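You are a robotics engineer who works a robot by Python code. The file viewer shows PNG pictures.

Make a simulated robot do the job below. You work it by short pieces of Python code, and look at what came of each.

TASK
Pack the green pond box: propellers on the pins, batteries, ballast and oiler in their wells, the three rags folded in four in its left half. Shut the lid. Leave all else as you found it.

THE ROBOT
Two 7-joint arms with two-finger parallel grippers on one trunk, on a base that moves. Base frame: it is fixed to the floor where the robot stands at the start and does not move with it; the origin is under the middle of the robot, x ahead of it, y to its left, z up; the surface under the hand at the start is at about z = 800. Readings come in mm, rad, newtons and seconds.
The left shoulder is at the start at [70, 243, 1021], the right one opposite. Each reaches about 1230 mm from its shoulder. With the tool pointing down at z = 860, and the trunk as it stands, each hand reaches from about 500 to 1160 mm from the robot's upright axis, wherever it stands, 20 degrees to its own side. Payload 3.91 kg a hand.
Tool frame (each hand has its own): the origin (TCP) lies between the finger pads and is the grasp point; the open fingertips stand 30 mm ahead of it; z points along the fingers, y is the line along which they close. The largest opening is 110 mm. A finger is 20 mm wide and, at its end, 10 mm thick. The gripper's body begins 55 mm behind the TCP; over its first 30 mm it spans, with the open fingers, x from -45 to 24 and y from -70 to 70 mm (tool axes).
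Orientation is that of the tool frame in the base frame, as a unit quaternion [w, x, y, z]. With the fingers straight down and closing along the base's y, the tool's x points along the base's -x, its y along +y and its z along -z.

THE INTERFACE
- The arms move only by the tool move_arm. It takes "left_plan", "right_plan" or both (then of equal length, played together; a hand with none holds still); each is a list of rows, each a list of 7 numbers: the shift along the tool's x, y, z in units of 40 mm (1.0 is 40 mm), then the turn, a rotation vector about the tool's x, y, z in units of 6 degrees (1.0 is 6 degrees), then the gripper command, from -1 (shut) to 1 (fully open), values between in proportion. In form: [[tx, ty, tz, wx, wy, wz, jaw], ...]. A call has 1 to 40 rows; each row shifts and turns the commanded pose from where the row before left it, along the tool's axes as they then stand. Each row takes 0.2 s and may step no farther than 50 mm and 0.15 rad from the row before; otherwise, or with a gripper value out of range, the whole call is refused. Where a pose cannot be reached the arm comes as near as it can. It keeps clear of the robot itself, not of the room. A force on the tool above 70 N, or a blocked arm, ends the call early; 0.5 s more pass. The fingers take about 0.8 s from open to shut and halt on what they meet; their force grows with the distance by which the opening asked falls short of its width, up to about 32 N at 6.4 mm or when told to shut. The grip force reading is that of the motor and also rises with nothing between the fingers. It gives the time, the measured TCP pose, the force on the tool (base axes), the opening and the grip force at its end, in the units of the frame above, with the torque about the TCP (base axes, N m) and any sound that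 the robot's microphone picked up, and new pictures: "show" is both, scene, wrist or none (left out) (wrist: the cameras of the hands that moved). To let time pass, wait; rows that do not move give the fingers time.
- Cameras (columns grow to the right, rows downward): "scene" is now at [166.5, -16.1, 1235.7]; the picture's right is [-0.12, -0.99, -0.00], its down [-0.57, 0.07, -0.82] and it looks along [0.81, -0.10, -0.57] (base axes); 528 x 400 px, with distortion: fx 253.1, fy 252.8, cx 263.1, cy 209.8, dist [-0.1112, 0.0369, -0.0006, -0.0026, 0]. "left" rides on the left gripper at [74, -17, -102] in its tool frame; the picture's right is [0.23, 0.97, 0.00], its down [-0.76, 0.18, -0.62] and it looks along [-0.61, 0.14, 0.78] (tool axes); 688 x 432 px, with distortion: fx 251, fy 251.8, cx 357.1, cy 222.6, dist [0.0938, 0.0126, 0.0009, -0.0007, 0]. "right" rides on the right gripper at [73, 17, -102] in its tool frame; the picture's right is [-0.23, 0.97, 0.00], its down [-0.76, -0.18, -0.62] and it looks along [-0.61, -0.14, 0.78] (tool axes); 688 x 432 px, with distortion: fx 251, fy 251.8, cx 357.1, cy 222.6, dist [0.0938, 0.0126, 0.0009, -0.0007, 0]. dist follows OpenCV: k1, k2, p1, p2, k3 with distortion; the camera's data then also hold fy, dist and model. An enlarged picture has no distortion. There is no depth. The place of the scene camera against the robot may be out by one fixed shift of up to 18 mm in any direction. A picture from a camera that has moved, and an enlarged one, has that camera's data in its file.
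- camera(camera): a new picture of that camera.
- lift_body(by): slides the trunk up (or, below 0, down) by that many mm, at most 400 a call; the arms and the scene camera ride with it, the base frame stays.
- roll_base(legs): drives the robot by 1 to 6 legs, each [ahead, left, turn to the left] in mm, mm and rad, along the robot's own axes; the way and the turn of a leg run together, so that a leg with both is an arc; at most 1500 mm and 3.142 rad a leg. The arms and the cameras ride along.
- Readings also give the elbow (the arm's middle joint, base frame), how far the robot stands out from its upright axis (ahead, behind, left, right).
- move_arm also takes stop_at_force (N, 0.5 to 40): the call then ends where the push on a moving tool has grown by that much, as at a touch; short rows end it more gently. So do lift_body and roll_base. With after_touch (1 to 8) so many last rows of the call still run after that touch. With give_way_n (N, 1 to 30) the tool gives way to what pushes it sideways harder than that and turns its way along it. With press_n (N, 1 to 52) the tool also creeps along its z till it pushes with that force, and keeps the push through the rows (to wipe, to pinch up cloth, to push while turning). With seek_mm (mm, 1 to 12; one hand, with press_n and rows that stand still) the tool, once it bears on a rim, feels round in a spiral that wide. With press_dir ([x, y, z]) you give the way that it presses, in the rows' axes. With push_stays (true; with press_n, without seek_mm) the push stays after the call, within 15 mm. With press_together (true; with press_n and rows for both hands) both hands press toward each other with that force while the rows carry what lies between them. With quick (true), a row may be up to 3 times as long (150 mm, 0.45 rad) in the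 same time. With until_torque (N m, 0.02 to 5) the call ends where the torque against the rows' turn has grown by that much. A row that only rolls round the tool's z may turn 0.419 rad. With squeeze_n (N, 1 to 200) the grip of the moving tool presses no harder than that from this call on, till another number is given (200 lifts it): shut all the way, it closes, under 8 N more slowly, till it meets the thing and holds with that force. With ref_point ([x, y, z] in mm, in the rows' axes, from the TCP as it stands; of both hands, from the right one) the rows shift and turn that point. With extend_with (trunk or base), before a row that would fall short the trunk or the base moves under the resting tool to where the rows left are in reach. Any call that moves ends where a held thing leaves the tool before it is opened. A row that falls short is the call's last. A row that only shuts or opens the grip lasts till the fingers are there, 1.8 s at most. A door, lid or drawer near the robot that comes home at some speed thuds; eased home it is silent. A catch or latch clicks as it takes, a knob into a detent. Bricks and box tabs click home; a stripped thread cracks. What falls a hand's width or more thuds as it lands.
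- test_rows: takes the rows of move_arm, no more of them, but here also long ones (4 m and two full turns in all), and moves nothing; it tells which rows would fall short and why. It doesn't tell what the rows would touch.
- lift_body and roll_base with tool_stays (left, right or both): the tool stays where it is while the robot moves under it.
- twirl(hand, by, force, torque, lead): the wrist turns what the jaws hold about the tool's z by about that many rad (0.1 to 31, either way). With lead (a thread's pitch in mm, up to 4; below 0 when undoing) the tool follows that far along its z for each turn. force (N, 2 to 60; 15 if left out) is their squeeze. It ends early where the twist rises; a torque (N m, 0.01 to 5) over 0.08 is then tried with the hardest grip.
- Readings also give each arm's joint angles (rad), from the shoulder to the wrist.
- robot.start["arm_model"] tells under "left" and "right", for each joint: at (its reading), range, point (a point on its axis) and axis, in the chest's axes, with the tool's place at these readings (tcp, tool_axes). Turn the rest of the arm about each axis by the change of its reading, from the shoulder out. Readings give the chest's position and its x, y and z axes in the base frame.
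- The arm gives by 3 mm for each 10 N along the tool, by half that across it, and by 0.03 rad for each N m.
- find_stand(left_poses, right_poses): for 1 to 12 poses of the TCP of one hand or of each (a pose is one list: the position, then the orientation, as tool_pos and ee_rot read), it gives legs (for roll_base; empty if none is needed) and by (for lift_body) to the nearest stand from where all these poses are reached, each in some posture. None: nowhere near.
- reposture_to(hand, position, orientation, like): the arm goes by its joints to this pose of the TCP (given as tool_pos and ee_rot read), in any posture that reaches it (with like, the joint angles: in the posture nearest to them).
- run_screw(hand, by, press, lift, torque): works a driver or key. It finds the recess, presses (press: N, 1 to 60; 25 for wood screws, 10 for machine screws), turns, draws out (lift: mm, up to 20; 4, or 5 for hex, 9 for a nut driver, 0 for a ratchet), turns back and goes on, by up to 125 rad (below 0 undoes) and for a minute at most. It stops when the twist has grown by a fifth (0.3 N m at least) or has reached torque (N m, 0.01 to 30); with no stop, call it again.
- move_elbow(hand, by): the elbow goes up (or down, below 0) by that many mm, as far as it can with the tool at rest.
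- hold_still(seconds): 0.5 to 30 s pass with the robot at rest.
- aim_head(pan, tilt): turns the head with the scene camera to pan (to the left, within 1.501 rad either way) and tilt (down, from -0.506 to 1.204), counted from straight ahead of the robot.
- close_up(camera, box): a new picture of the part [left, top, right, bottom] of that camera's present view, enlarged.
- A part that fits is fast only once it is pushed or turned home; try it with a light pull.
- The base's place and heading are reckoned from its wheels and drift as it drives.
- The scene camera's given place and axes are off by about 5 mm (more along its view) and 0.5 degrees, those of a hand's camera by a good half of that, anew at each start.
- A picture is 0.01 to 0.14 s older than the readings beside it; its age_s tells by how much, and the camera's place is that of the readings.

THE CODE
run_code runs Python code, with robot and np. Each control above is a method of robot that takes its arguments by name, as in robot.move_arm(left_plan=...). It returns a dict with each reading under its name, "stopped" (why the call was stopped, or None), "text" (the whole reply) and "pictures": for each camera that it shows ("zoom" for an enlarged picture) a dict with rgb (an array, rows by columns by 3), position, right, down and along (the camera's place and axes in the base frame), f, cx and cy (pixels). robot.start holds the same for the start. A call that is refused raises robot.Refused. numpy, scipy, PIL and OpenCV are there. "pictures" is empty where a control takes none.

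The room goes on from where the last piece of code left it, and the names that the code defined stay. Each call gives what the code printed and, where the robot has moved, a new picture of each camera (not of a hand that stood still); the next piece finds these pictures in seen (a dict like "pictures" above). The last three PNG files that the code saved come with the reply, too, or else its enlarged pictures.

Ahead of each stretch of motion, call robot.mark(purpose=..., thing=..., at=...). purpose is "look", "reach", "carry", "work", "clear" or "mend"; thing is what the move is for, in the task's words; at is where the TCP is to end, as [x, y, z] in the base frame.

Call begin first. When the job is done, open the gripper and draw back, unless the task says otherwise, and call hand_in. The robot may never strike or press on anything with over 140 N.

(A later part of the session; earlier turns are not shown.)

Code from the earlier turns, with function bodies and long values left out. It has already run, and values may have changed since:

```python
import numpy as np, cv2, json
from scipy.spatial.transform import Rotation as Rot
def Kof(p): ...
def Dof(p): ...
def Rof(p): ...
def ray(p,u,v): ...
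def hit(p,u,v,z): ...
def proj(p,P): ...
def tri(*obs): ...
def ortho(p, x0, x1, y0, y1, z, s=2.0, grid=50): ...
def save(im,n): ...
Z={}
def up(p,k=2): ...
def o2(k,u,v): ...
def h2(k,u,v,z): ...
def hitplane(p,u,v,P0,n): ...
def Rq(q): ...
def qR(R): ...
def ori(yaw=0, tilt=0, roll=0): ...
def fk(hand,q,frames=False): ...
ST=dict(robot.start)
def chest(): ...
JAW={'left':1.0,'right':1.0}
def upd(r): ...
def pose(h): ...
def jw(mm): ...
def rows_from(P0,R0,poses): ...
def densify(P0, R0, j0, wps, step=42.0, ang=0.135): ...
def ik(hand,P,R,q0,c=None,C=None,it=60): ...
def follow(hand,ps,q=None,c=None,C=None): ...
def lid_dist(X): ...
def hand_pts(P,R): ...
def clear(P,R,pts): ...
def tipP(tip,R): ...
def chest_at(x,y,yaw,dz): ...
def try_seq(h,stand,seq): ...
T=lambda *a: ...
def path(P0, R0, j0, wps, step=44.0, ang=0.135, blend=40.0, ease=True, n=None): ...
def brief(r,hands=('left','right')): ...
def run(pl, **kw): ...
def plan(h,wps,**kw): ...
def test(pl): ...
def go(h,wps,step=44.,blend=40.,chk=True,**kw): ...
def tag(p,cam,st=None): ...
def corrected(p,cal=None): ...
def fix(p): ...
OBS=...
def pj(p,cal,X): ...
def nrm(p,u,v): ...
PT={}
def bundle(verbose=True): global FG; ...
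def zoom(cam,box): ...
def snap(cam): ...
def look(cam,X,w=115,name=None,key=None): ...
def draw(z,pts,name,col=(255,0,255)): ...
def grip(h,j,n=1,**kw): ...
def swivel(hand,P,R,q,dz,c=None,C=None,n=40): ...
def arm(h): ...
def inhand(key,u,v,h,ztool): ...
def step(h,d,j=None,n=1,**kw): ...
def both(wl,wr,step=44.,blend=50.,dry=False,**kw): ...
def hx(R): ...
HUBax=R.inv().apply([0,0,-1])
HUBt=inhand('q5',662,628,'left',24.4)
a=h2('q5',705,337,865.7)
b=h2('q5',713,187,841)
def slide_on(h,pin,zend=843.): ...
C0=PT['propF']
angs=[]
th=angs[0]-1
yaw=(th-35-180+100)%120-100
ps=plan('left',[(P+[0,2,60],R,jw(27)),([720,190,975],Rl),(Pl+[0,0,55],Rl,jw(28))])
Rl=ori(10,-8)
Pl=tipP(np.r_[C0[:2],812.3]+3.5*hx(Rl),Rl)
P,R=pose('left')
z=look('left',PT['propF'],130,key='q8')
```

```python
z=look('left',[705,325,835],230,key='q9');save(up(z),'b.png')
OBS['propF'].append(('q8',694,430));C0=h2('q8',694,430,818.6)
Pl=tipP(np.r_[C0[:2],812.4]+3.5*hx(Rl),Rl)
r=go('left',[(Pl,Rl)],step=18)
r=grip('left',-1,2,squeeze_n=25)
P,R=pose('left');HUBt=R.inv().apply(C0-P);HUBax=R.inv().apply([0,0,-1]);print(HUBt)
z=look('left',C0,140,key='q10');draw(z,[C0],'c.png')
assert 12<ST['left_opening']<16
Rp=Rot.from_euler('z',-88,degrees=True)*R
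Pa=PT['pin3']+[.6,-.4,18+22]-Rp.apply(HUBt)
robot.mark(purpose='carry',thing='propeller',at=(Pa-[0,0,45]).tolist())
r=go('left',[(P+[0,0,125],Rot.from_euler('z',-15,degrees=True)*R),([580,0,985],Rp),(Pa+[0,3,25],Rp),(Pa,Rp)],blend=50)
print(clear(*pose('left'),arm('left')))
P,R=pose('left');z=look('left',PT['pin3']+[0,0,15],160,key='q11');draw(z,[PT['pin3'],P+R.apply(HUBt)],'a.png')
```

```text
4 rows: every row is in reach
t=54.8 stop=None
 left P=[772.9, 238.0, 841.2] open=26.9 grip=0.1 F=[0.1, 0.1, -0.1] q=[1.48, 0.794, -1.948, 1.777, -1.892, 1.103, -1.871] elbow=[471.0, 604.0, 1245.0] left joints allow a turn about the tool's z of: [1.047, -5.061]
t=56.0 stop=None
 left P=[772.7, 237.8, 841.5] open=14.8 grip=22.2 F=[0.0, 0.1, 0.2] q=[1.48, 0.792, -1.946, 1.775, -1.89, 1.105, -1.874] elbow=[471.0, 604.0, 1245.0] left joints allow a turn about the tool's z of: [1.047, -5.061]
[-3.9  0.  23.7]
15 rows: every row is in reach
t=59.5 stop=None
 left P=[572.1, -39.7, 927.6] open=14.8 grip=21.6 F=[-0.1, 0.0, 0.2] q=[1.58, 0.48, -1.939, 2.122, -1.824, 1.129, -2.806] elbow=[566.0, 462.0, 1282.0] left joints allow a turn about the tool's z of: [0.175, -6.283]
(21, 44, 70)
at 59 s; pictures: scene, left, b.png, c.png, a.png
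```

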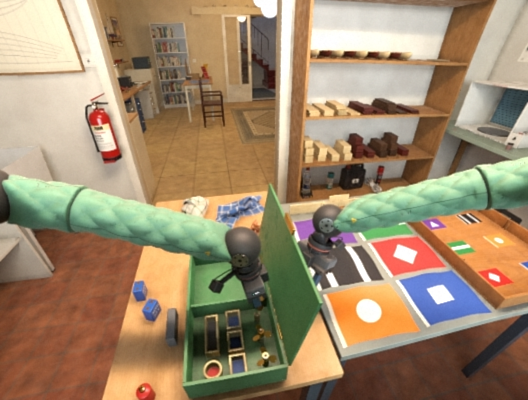

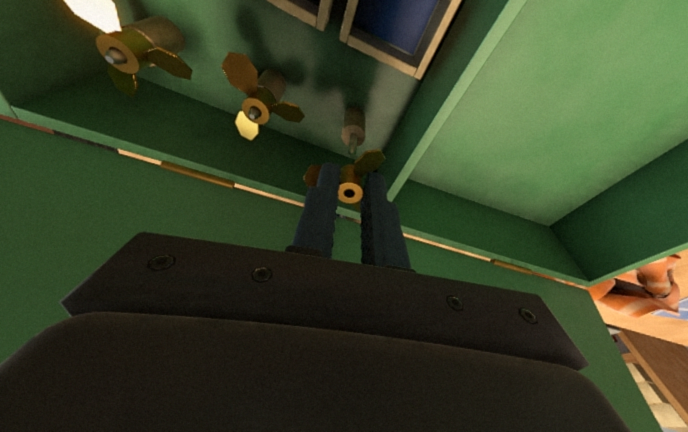

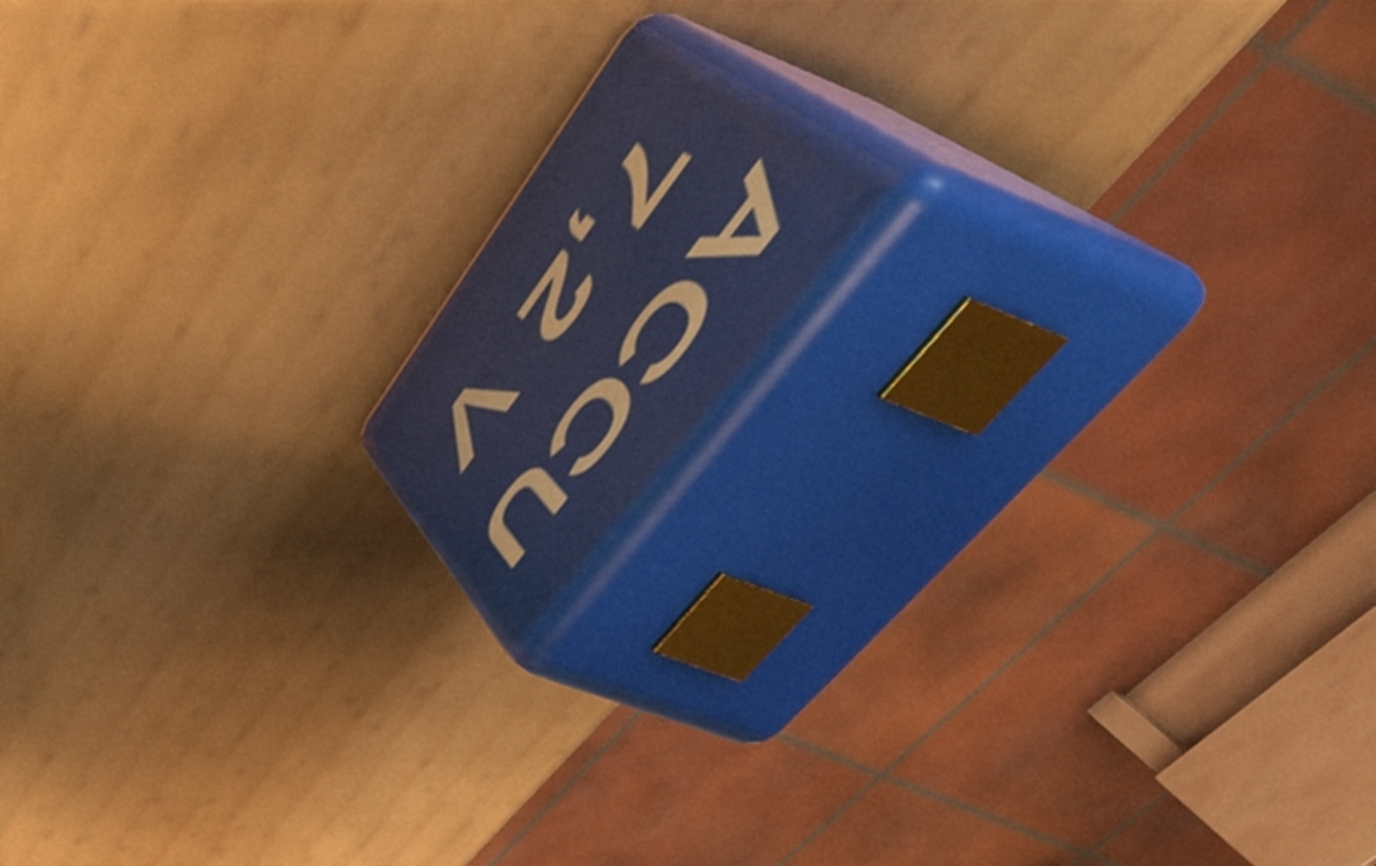

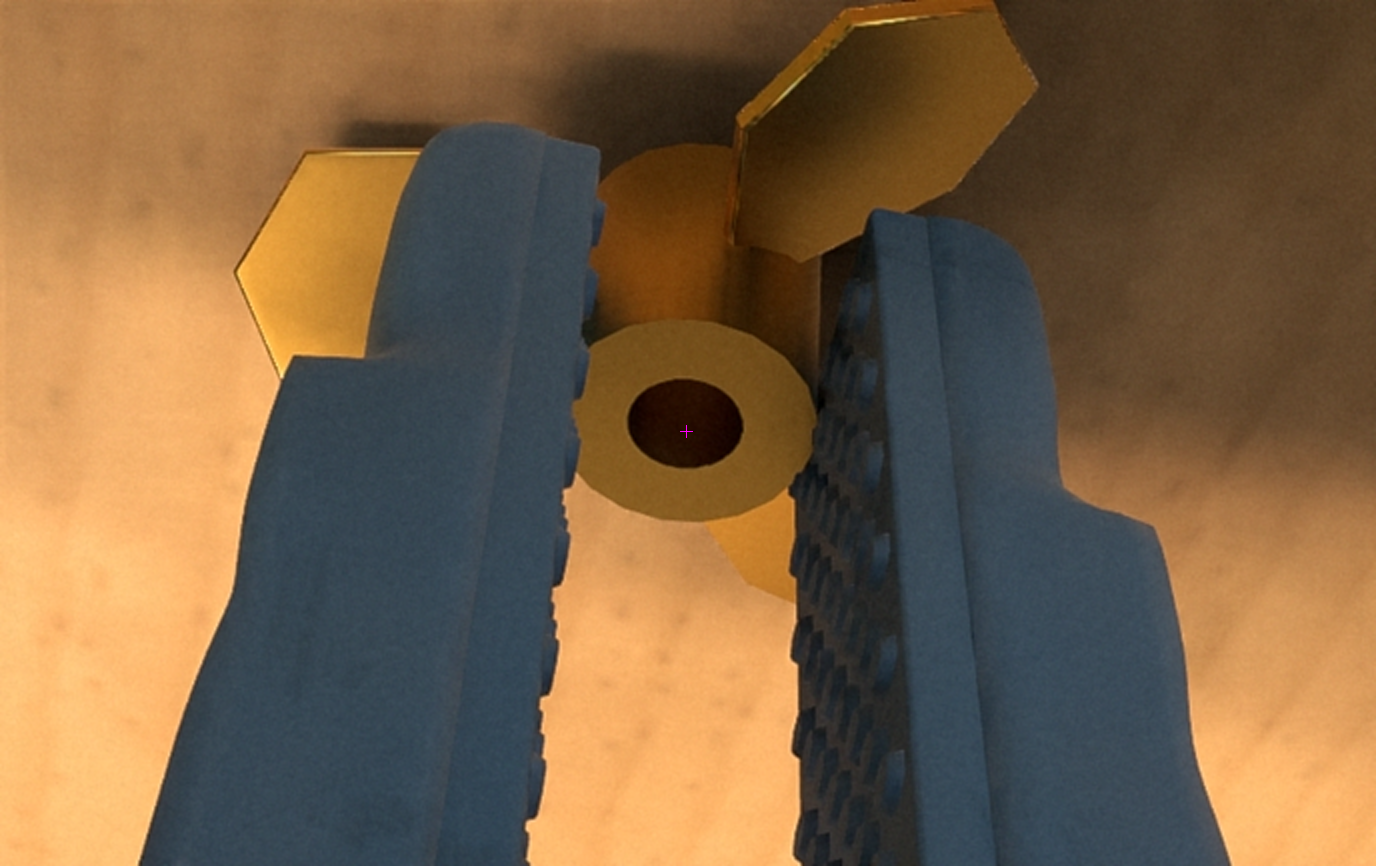

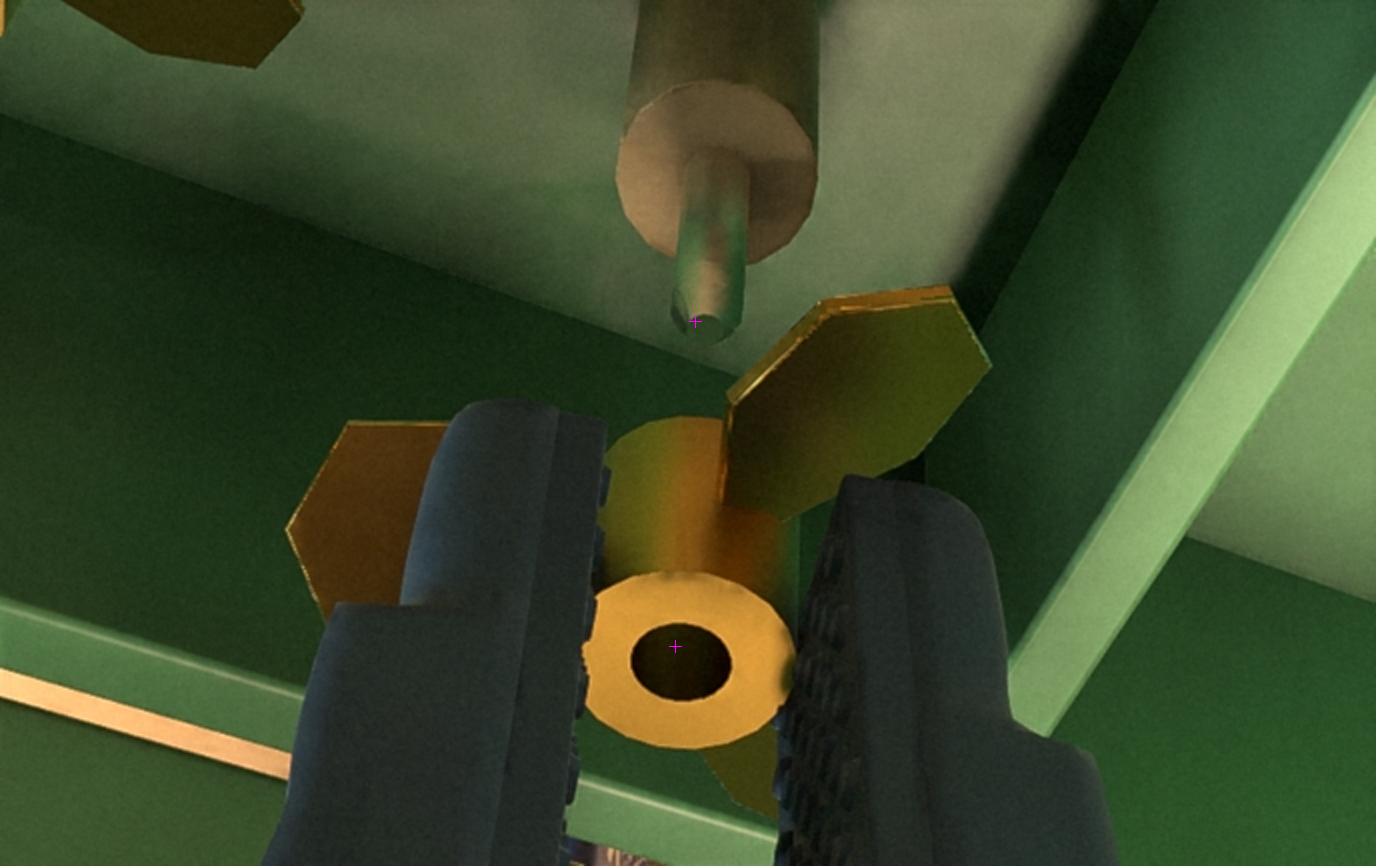

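```python
r=robot.camera(camera='left');print(r['text'])
for k in ('l1','q1','q3','q5','q7','q8','q10','q11','r1','p1','p2','p3','p4','p6','p7','p8','p9','b2'):
    p=Z[k];P,R,_=p['hands'][p['cam']];w=p['raw'];print(k,R.inv().apply(w['position']-P),R.inv().apply(w['along']).round(4).tolist())
```

```text
taken
l1 [  73.8  -18.7 -102.3] [-0.6073, 0.142, 0.7817]
q1 [  72.9  -18.3 -102.4] [-0.6069, 0.1407, 0.7822]
q3 [  73.1  -18.2 -102.2] [-0.6069, 0.1405, 0.7822]
q5 [  72.3  -17.5 -102.2] [-0.6065, 0.1419, 0.7822]
q7 [  72.4  -17.4 -102. ] [-0.6081, 0.142, 0.781]
q8 [  74.1  -18.6 -102.2] [-0.6078, 0.1416, 0.7813]
q10 [  74.   -18.4 -102.4] [-0.6073, 0.1409, 0.7818]
q11 [  72.3  -17.6 -102.1] [-0.6079, 0.1419, 0.7812]
r1 [  73.3   17.4 -103.8] [-0.6066, -0.1412, 0.7824]
p1 [  73.    17.  -103.9] [-0.6059, -0.1406, 0.783]
p2 [  73.    16.9 -103.9] [-0.6069, -0.1413, 0.7821]
p3 [  73.1   16.8 -103.7] [-0.6067, -0.14, 0.7825]
p4 [  73.6   17.4 -104. ] [-0.6061, -0.1412, 0.7828]
p6 [  73.9   17.3 -103.8] [-0.608, -0.1412, 0.7813]
p7 [  73.5   17.3 -103.9] [-0.6068, -0.1407, 0.7823]
p8 [  73.5   17.2 -104.1] [-0.6064, -0.1409, 0.7825]
p9 [  73.5   17.3 -104. ] [-0.6065, -0.1402, 0.7825]
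b2 [  72.9   16.7 -103.7] [-0.6068, -0.1394, 0.7826]
at 59 s; pictures: none, as the robot has not moved
```

```python
DB={'left':np.array([-.3,-1.4,0]),'right':np.array([.1,.25,0])}
def pose(h): return np.array(ST[h+'_tool_pos'],float)+DB[h],Rq(ST[h+'_ee_rot'])
for p in Z.values(): p['hands']={h:(v[0]+DB[h],v[1],v[2]) for h,v in p['hands'].items()}
def tag(p,cam,st=None):
    st=ST if st is None else st
    p['cam']=cam;p['head']=st['robot x, y, heading'][2]
    p['raw']={k:np.array(p[k],float) for k in('position','right','down','along')} if 'raw' not in p else p['raw']
    p['hands']={h:(np.array(st[h+'_tool_pos'],float)+DB[h],Rq(st[h+'_ee_rot']),st[h+'_opening']) for h in('left','right')}
    return p
OBS['pin3'].append(('q11',707,328));OBS['bat'].append(('q9',732,627));OBS['bat1b']=[('s2',290,180),('t1',582,101),('q9',973,366)]
bundle(False)
HUBt=inhand('q11',681,662,'left',23.7)
a=h2('q11',707,328,865.7);b=h2('q11',716,174,841);print(a,b,HUBt,inhand('q10',686,423,'left',23.7))
slide_on('left',(a+b)/2)
P,R=pose('left');z=look('left',P+R.apply(HUBt)-[0,0,8],140,key='q12');draw(z,[a,P+R.apply(HUBt)],'a.png')
```

```text
{'scene': [0.21, 1.09, -0.88, 0.26, -0.38, 0.07, -15.47, -0.95, -7.98], 'left': [3.01, 0.48, -1.99, -0.17, 0.21, 0.07], 'right': [-0.84, -4.19, 2.11, -0.01, -0.02, -0.01]} [ 9.4  0.8 29.8]
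[572.8 -46.  865.7] [572.6 -45.8 841. ] [-4.  -0.  23.7] [-3.9 -0.1 23.7]
t=60.7 stop=None
 left P=[570.7, -37.5, 912.3] open=14.8 grip=22.0 F=[-0.1, 0.1, -0.3] q=[1.56, 0.48, -1.951, 2.115, -1.85, 1.119, -2.805] elbow=[565.0, 462.0, 1272.0] left joints allow a turn about the tool's z of: [0.175, -6.283]
hub bottom [572.1 -45.9 871.4]
t=62.3 stop=None
 left P=[571.6, -37.2, 884.0] open=14.8 grip=22.3 F=[-0.1, 0.1, -0.3] q=[1.525, 0.473, -1.97, 2.091, -1.89, 1.101, -2.805] elbow=[566.0, 459.0, 1254.0] left joints allow a turn about the tool's z of: [0.175, -6.283]
hub bottom [573.  -45.6 843.1]
at 62 s; pictures: scene, left, a.png
```

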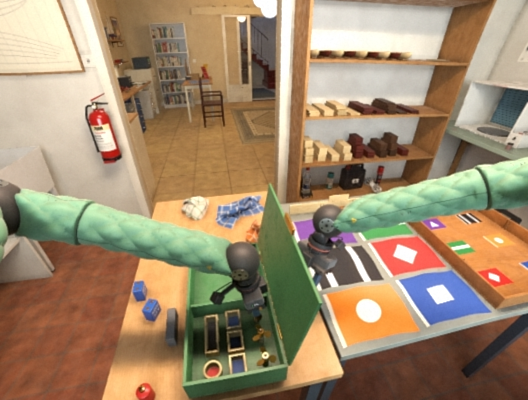

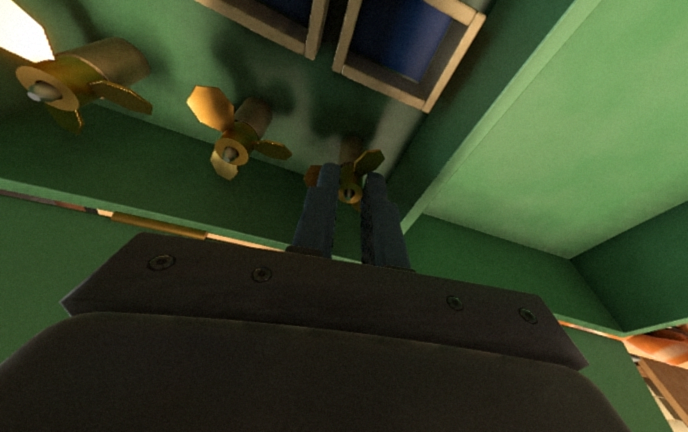

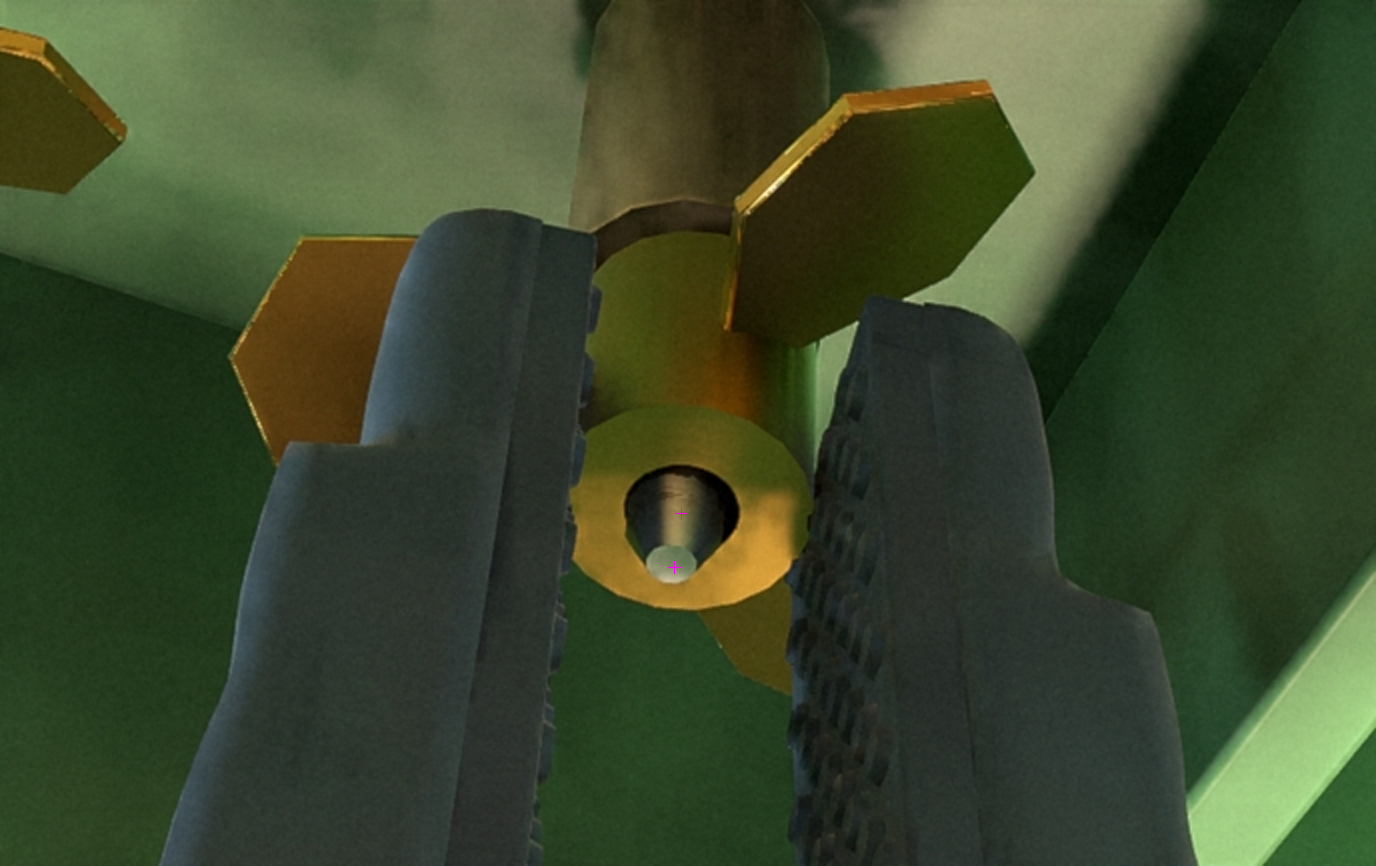

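```python
OBS['w3a']=[('q6',1211,45),('s3',389,123),('t3',467,132)];OBS['w3b']=[('q6',999,366),('s3',554,102),('t3',570,116)];OBS['w3c']=[('q6',672,260),('s3',571,259),('t3',585,249),('p10',1036,74)]
OBS['w2b']=[('q6',611,236),('p10',988,90),('s3',577,288),('t3',588,271)];OBS['w2c']=[('q6',240,114),('p10',709,162),('s3',599,479),('t3',605,424)]
OBS['w1b']=[('p10',662,176),('s3',605,514),('t3',609,453),('q6',172,90)]
OBS['b2a']=[('s2',432,281),('t1',671,179)];OBS['b2b']=[('s2',375,337),('t1',644,223)]
bundle(False)
for k in('w3a','w3b','w3c','w2b','w2c','w1b','bat','bat1b','b2a','b2b','b3a','b3b','pin1','pin2','pin3'): print(k,PT[k])
zw=np.mean([PT[k][2] for k in('w3a','w3b','w3c','w2b','w2c','w1b')]);print(zw)
print('w3 inner',[h2('q6',*uv,zw) for uv in((718,236),(990,323),(1151,74))])
print('w2 inner',[h2('q6',*uv,zw) for uv in((283,86),(594,190))],[h2('p10',*uv,zw) for uv in((729,129),(963,67))])
print('w1 inner',[h2('p10',*uv,zw) for uv in((419,213),(637,156),(362,22))])
print('ballast well inner',[h2('t3',*uv,zw) for uv in((329,182),(397,170),(406,434),(330,450))])
print('oil well inner',[h2('t3',*uv,zw) for uv in((316,601),(424,578),(378,531),(362,652))])
print('ballast top',T(('s2',606,349),('t1',768,220)),T(('s2',697,337),('t1',817,212)),T(('s2',537,622),('t1',751,420)),T(('s2',645,606),('t1',807,410)))
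print('bat1 corners',[h2('q9',*uv,851) for uv in((1210,285),(760,748),(515,660),(935,160))],[h2('q9',*uv,801) for uv in((655,8),(358,435))])
```

```text
{'scene': [0.25, 1.08, -0.89, 0.24, -0.4, 0.06, -15.51, -1.26, -7.68], 'left': [3.01, 0.57, -2.42, -0.16, 0.22, 0.06], 'right': [-0.81, -4.21, 2.21, -0.02, -0.01, -0.0]} [ 9.5  0.9 29.8]
w3a [594.6  46.4 833.3]
w3b [598.1   4.7 832.5]
w3c [541.    1.3 833.4]
w2b [531.4   0.5 833.6]
w2c [475.6  -3.  833.4]
w1b [466.   -3.7 833.5]
bat [715.  325.4 852.9]
bat1b [691.4 323.3 852.3]
b2a [638.9 266.2 851.6]
b2b [615.4 272.8 852.3]
b3a [ 602.6 -172.4  853.2]
b3b [ 589.8 -152.3  853.3]
pin1 [441.3 -54.3 865. ]
pin2 [507.  -50.2 865.5]
pin3 [572.8 -45.9 865.5]
833.2891969912686
w3 inner [array([546.1,   5.8, 833.3]), array([591.8,   9.5, 833.3]), array([589.6,  41.4, 833.3])]
w2 inner [array([480.4,   1.6, 833.3]), array([526.2,   4.9, 833.3])] [array([479.9,   2.2, 833.3]), array([526.3,   5. , 833.3])]
w1 inner [array([414.5,  -2. , 833.3]), array([460.9,   0.7, 833.3]), array([411.9,  30. , 833.3])]
ballast well inner [array([580.7, 101.2, 833.3]), array([582.5,  74.5, 833.3]), array([481.4,  67.8, 833.3]), array([479.3,  94.3, 833.3])]
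oil well inner [array([432.1,  95.9, 833.3]), array([434.7,  60.4, 833.3]), array([451. ,  76.3, 833.3]), array([415.5,  80. , 833.3])]
ballast top (array([618.4, 217.9, 839.3]), [0.1, 0.1]) (array([619.4, 194.1, 840. ]), [0.1, 0.1]) (array([520. , 206.7, 839.3]), [0.0, 0.0]) (array([521.1, 182.4, 840.1]), [0.2, 0.2])
bat1 corners [array([680.1, 334.8, 851. ]), array([723.7, 340.2, 851. ]), array([726.1, 311.6, 851. ]), array([682.6, 307.6, 851. ])] [array([682.5, 309. , 801. ]), array([726.1, 312.3, 801. ])]
at 62 s; pictures: none, as the robot has not moved
```

```python
BY=3.6;ax=np.array([np.cos(np.radians(BY)),np.sin(np.radians(BY)),0]);ay=np.cross([0,0,1],ax)
WELL={1:np.array([436.7,15.4,833.3]),2:np.array([502.3,19.5,833.3]),3:np.array([567.9,23.6,833.3])}
P,R=pose('left')
robot.mark(purpose='clear',thing='propeller',at=(P+[0,2,70]).tolist())
r=grip('left',jw(24),1)
B2=(PT['b2a']+PT['b2b'])/2;d=PT['b2a']-PT['b2b'];yaw=np.degrees(np.arctan2(d[1],d[0]));Rl=ori(yaw,0);Pl=tipP([B2[0],B2[1],832],Rl)
robot.mark(purpose='reach',thing='battery',at=Pl.tolist())
r=go('left',[(P+[0,2,75],R,jw(24)),([585,60,985],ori(-60,-6),jw(34)),(Pl+[-5,-15,115],Rl,jw(48)),(Pl+[0,0,50],Rl)],blend=30)
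z=look('left',B2-[0,0,15],220,key='q13');draw(z,[PT['b2a'],PT['b2b']],'a.png')
z=look('left',[570,200,830],330,key='q14');save(up(z),'b.png')
```

```text
t=62.9 stop=None
 left P=[571.6, -37.9, 883.8] open=23.8 grip=0.0 F=[-0.1, 0.2, 0.1] q=[1.524, 0.471, -1.97, 2.089, -1.888, 1.101, -2.805] elbow=[566.0, 458.0, 1254.0] left joints allow a turn about the tool's z of: [0.175, -6.283]
13 rows: every row is in reach
t=66.7 stop=None
 left P=[628.5, 271.2, 911.7] open=48.0 grip=0.1 F=[-0.1, 0.0, 0.4] q=[1.593, 1.0, -1.998, 2.107, -1.789, 1.208, -2.271] elbow=[391.0, 679.0, 1289.0] left joints allow a turn about the tool's z of: [0.698, -5.236]
at 67 s; pictures: scene, left, a.png, b.png
```

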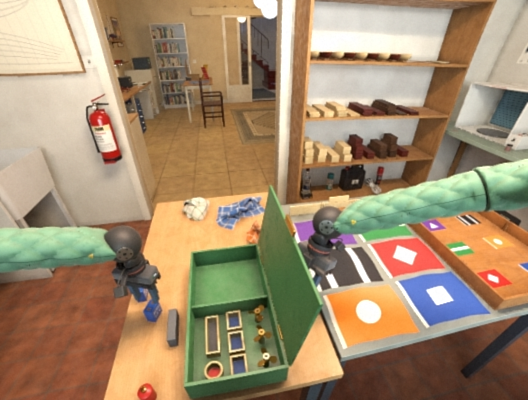

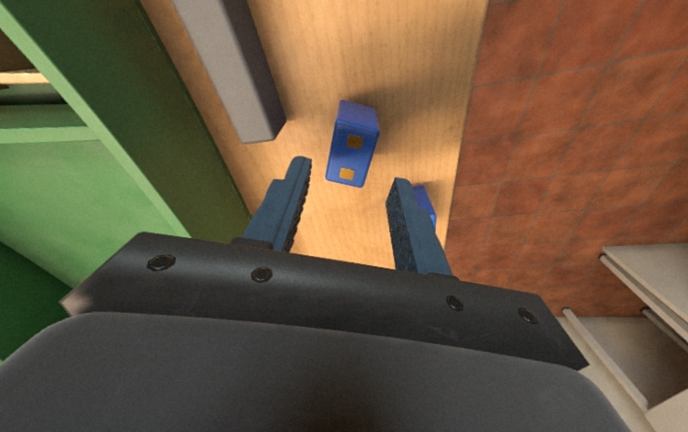

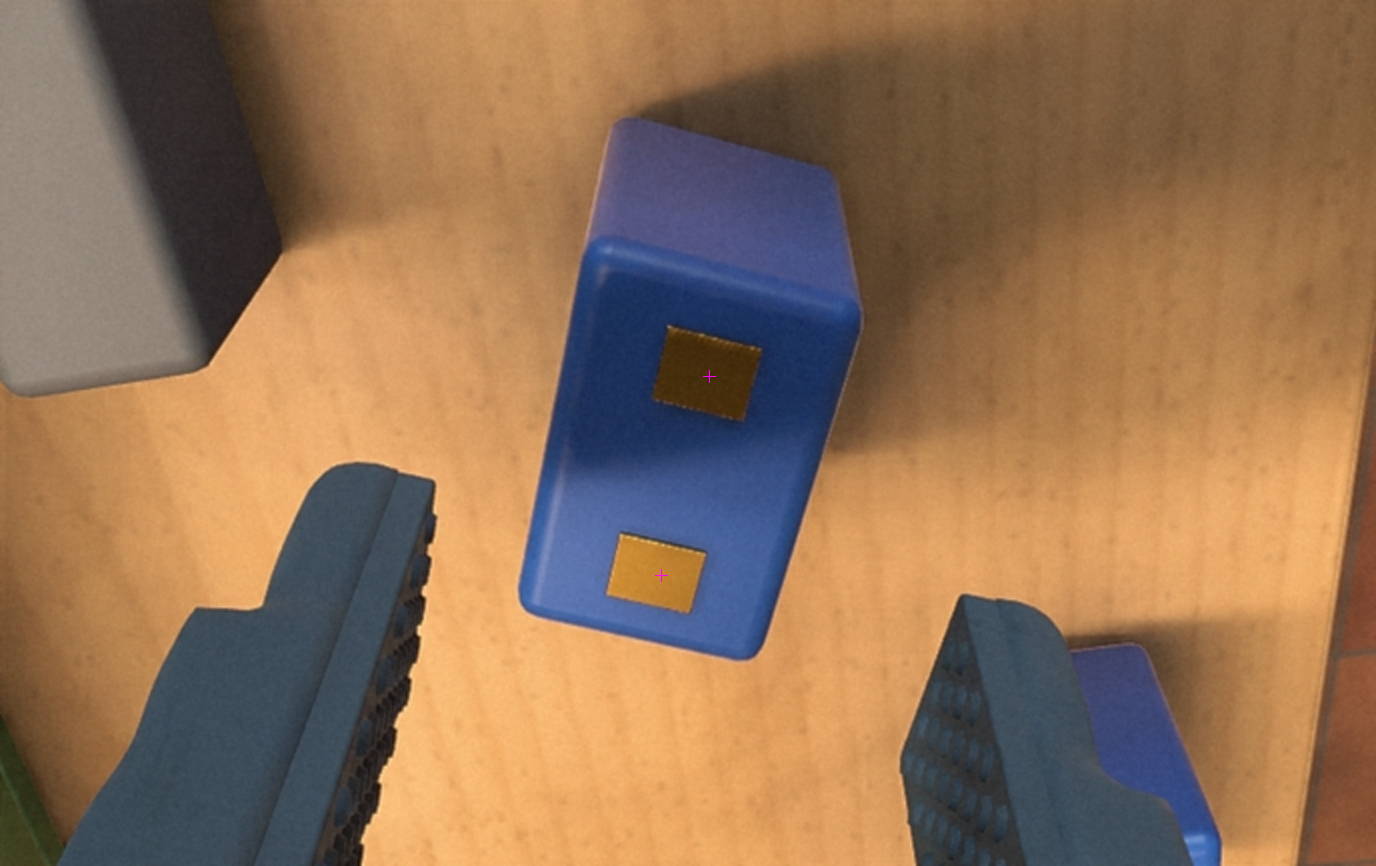

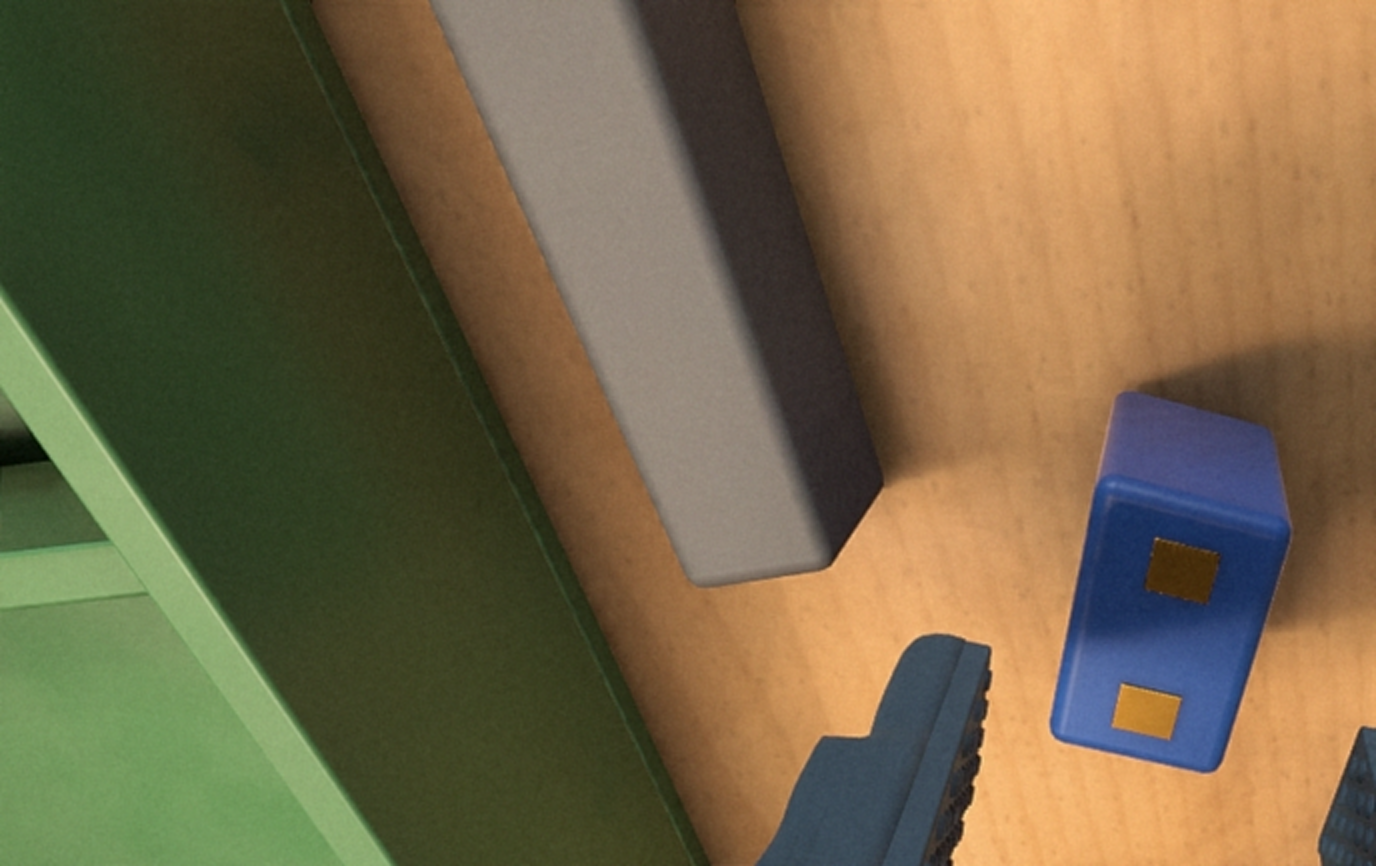

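```python
def rz(a): return Rot.from_euler('z',a,degrees=True)
def yaw_of(R):
    y=R.apply([0,1,0]);return np.degrees(np.arctan2(y[1],y[0]))-90
r=go('left',[(Pl,Rl)],step=22)
r=grip('left',-1,2,squeeze_n=30)
P,R=pose('left');BATt=R.inv().apply(np.r_[B2[:2],801]-P);BATt[1]=0;print(BATt)
assert 23<ST['left_opening']<30
Rp=ori(BY,0);Pa=WELL[1]+[0,0,14]-Rp.apply(BATt)
robot.mark(purpose='carry',thing='battery',at=(Pa-[0,0,38]).tolist())
r=go('left',[(P+[0,0,125],R),(np.r_[Pa[:2],990],Rp),(Pa,Rp)],blend=40)
P,R=pose('left');z=look('left',WELL[1]+[0,0,15],200,key='q15')
def rect(c,a,b,ex=None,ey=None):
    ex=ax if ex is None else ex;ey=ay if ey is None else ey
    return [c+sx*a/2*ex+sy*b/2*ey for sx in(-1,1) for sy in(-1,1)]
draw(z,rect(WELL[1],46.3,32)+[P+R.apply(BATt+[s*12,0,-51.5]) for s in(-1,1)],'a.png');print(P+R.apply(BATt),yaw_of(R))
```

```text
4 rows: every row is in reach
t=68.0 stop=None
 left P=[626.8, 271.1, 861.9] open=48.0 grip=0.0 F=[-0.1, 0.3, 0.3] q=[1.522, 0.977, -2.014, 2.066, -1.854, 1.157, -2.258] elbow=[399.0, 672.0, 1265.0] left joints allow a turn about the tool's z of: [0.698, -5.411]
t=69.1 stop=None
 left P=[626.9, 270.6, 861.8] open=29.2 grip=32.1 F=[0.0, -0.7, 1.5] q=[1.522, 0.976, -2.014, 2.065, -1.848, 1.159, -2.26] elbow=[400.0, 671.0, 1265.0] left joints allow a turn about the tool's z of: [0.698, -5.411]
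[-0.4  0.  60.8]
13 rows: every row is in reach
t=72.8 stop=None
 left P=[435.9, 17.5, 908.0] open=29.2 grip=32.0 F=[-0.1, 0.2, -1.2] q=[1.478, 0.527, -1.967, 2.368, -1.965, 1.33, -1.169] elbow=[551.0, 485.0, 1237.0] left joints allow a turn about the tool's z of: [1.92, -4.538]
[436.2  16.1 847.2] 3.5511975075975215
at 73 s; pictures: scene, left, a.png
```

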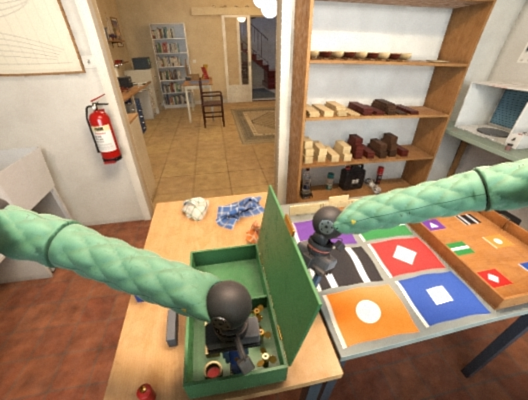

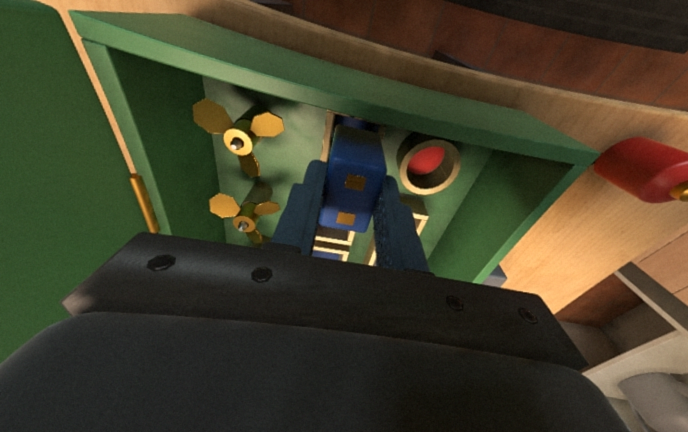

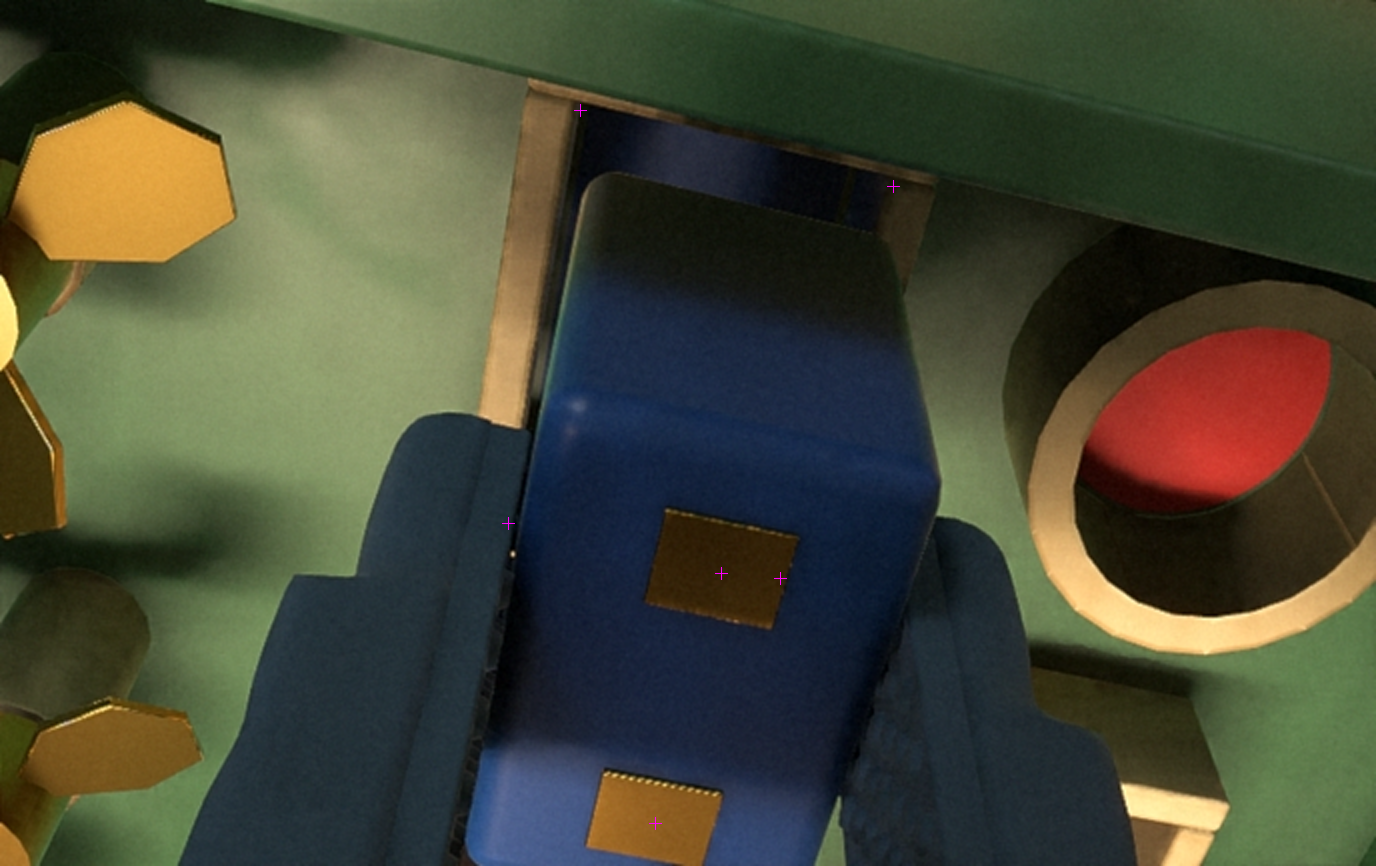

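```python
z=look('left',[433,78,833],200,key='q16');save(up(z),'b.png')
P,R=pose('left')
def descend(h,d1,dz,f=6,sp=5.):
    P,R=pose(h);j=JAW[h];n=max(1,int(np.ceil(dz/sp)))
    rows=[[float(x) for x in R.inv().apply(np.array(d1,float))/40]+[0,0,0,j]]+[[float(x) for x in R.inv().apply([0,0,-dz/n])/40]+[0,0,0,j]]*n
    r=upd(robot.move_arm(**{h+'_plan':rows},stop_at_force=f));brief(r,[h]);return r
r=descend('left',[0,-1.0,-7],33)
P,R=pose('left');print(P+R.apply(BATt))
z=look('left',WELL[1]+[0,0,10],200,key='q17');draw(z,rect(WELL[1],46.3,32),'a.png')
```

```text
t=75.3 stop=stopped in row 8 (left hand): the force on the tool changed by as much as was asked; the commanded pose now lies on the row's line, as far along as the tool got
 left P=[436.8, 17.0, 870.1] open=29.2 grip=32.1 F=[-0.3, 0.0, -1.2] q=[1.426, 0.52, -2.002, 2.33, -2.032, 1.309, -1.178] elbow=[549.0, 482.0, 1211.0] left joints allow a turn about the tool's z of: [2.094, -4.712] stopped in row 8 (left hand): the force on the tool changed by as much as was asked; the commanded pose now lies on the row's line, as far along as the tool got
[437.1  15.6 809.3]
at 75 s; pictures: scene, left, b.png, a.png
```

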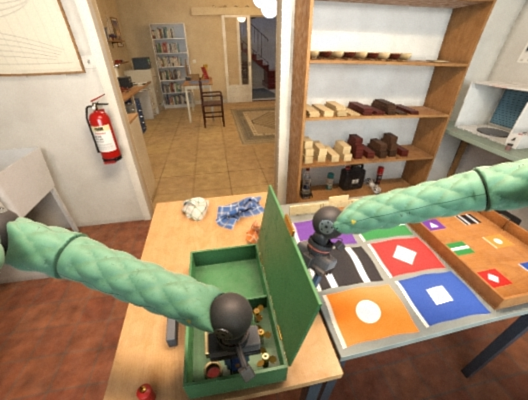

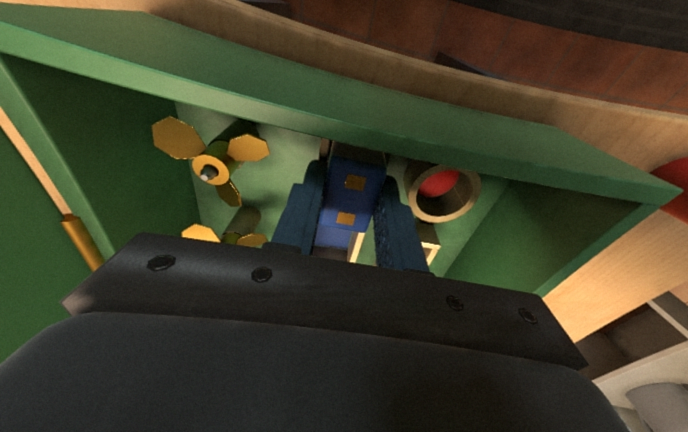

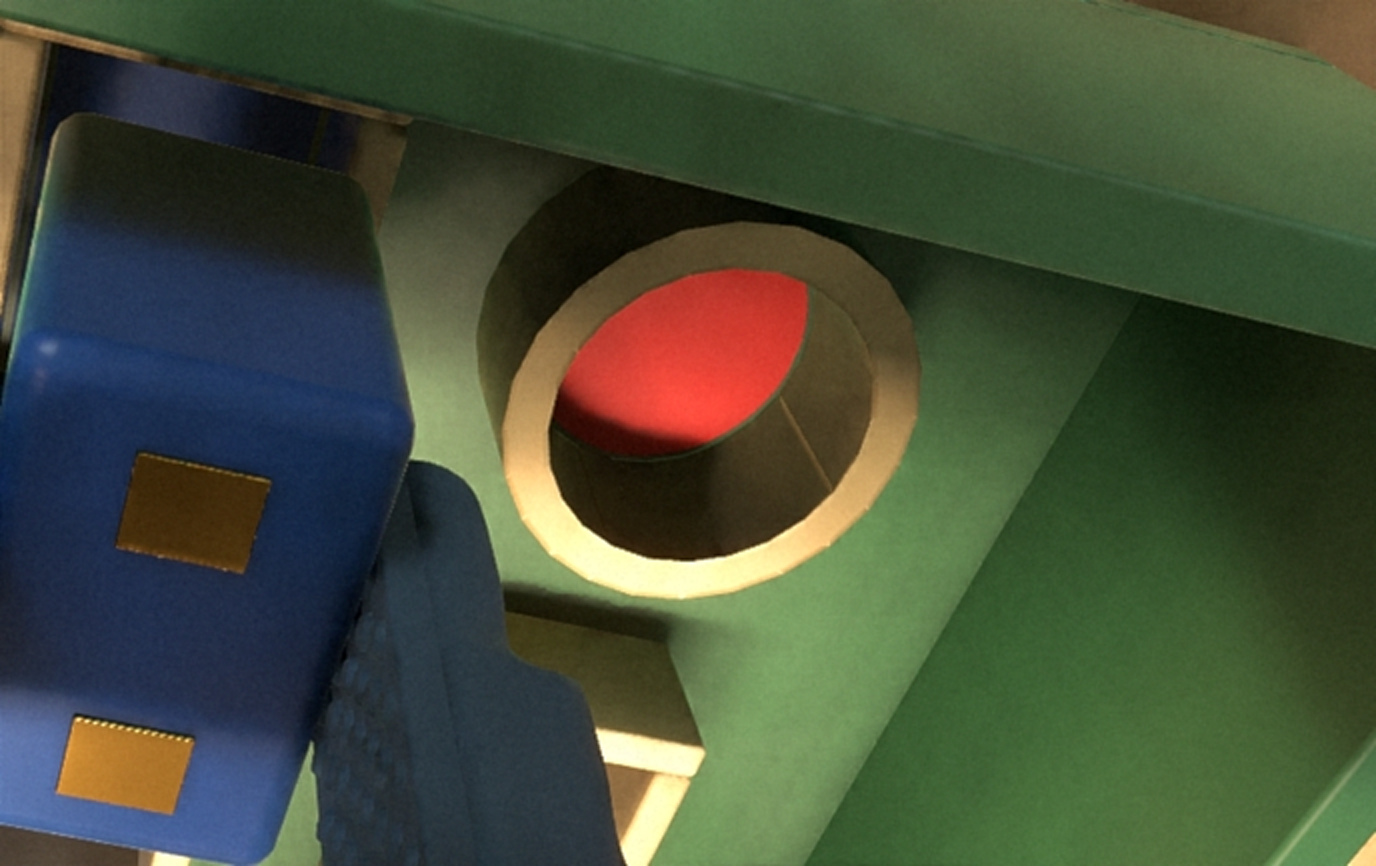

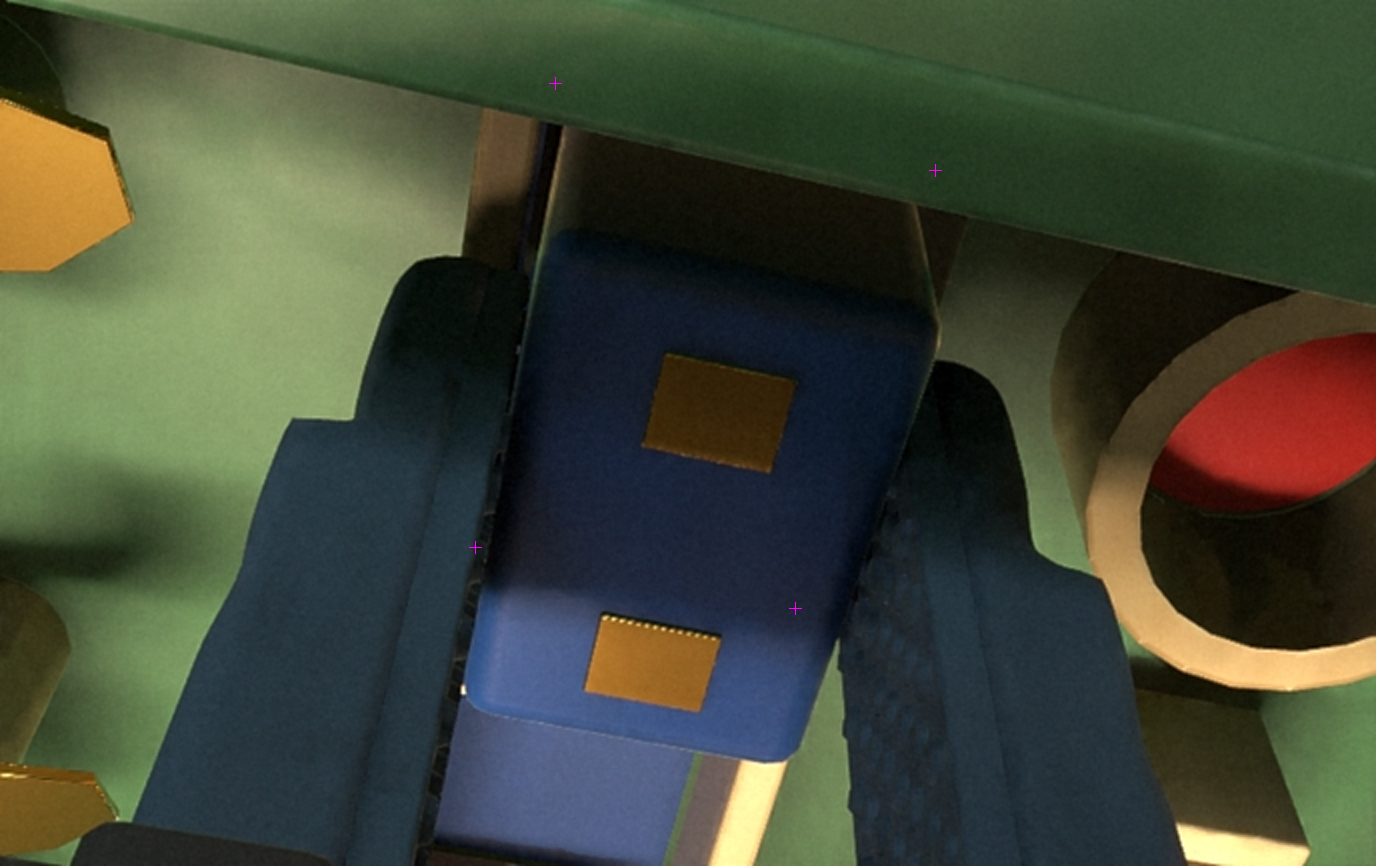

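```python
P,R=pose('left')
robot.mark(purpose='clear',thing='battery',at=(P+[0,0,70]).tolist())
r=grip('left',jw(40),1)
B1=(PT['bat']+PT['bat1b'])/2;d=PT['bat']-PT['bat1b'];yaw=np.degrees(np.arctan2(d[1],d[0]));Rl=ori(yaw,0);Pl=tipP([B1[0],B1[1],832],Rl)
robot.mark(purpose='reach',thing='battery',at=Pl.tolist())
r=go('left',[(P+[0,0,95],R,jw(40)),(Pl+[-25,-25,100],Rl,jw(48)),(Pl+[0,0,45],Rl)],blend=30)
z=look('left',B1-[0,0,15],220,key='q18');draw(z,[PT['bat'],PT['bat1b']],'a.png')
for w in (2,3):
  for yw,mid in ((BY,[(-160,[520,-270,1230]),(-80,[480,-60,1230])]),(BY-180,[(-200,[560,-270,1230]),(-180,[520,-60,1230])])):
    Rp=ori(yw,-20);Pe=tipP(WELL[w]+[0,0,8],Rp)
    ps=plan('right',[(m[1],ori(m[0],-20)) for m in mid]+[(Pe+[0,0,150],Rp),(Pe,Rp)]);o=follow('right',ps)
    q,e,pts=swivel('right',Pe,Rp,o[-1][0],400)
    print(w,yw,o[-1][0].round(2).tolist(),o[-1][2][3],clear(Pe,Rp,o[-1][2]),'high',pts[3],clear(Pe,Rp,pts))
```

```text
t=75.8 stop=None
 left P=[435.9, 16.4, 870.1] open=40.6 grip=0.0 F=[0.0, 0.1, 0.3] q=[1.426, 0.517, -2.002, 2.33, -2.032, 1.311, -1.176] elbow=[549.0, 481.0, 1210.0] left joints allow a turn about the tool's z of: [2.094, -4.712]
13 rows: every row is in reach
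t=79.6 stop=None
 left P=[703.9, 325.4, 905.6] open=46.4 grip=0.2 F=[0.0, 0.1, 0.2] q=[1.573, 1.004, -1.955, 1.92, -1.712, 1.206, -2.11] elbow=[390.0, 680.0, 1283.0] left joints allow a turn about the tool's z of: [0.873, -5.061]
2 3.6 [1.53, 0.39, -2.13, 2.28, -2.34, 1.32, -1.1] [ 584.3 -413.5 1254.3] (49, 82, -36) high [ 580.5 -188.  1479.3] (49, 82, 64)
2 -176.4 [1.61, 0.38, -2.13, 2.01, -1.39, 1.08, 1.42] [ 587.4 -409.5 1297.8] (49, 82, -28) high [ 584.3 -235.7 1475.8] (49, 82, 52)
3 3.6 [1.53, 0.41, -2.08, 2.17, -2.28, 1.26, -1.24] [ 579.8 -427.1 1258.3] (49, 82, -40) high [ 581.8 -215.6 1481.3] (49, 82, 57)
3 -176.4 [1.6, 0.37, -2.1, 1.87, -1.32, 1.14, 1.29] [ 588.9 -404.9 1293. ] (49, 82, -28) high [ 588.1 -243.6 1464.7] (49, 82, 48)
at 80 s; pictures: scene, left, a.png
```

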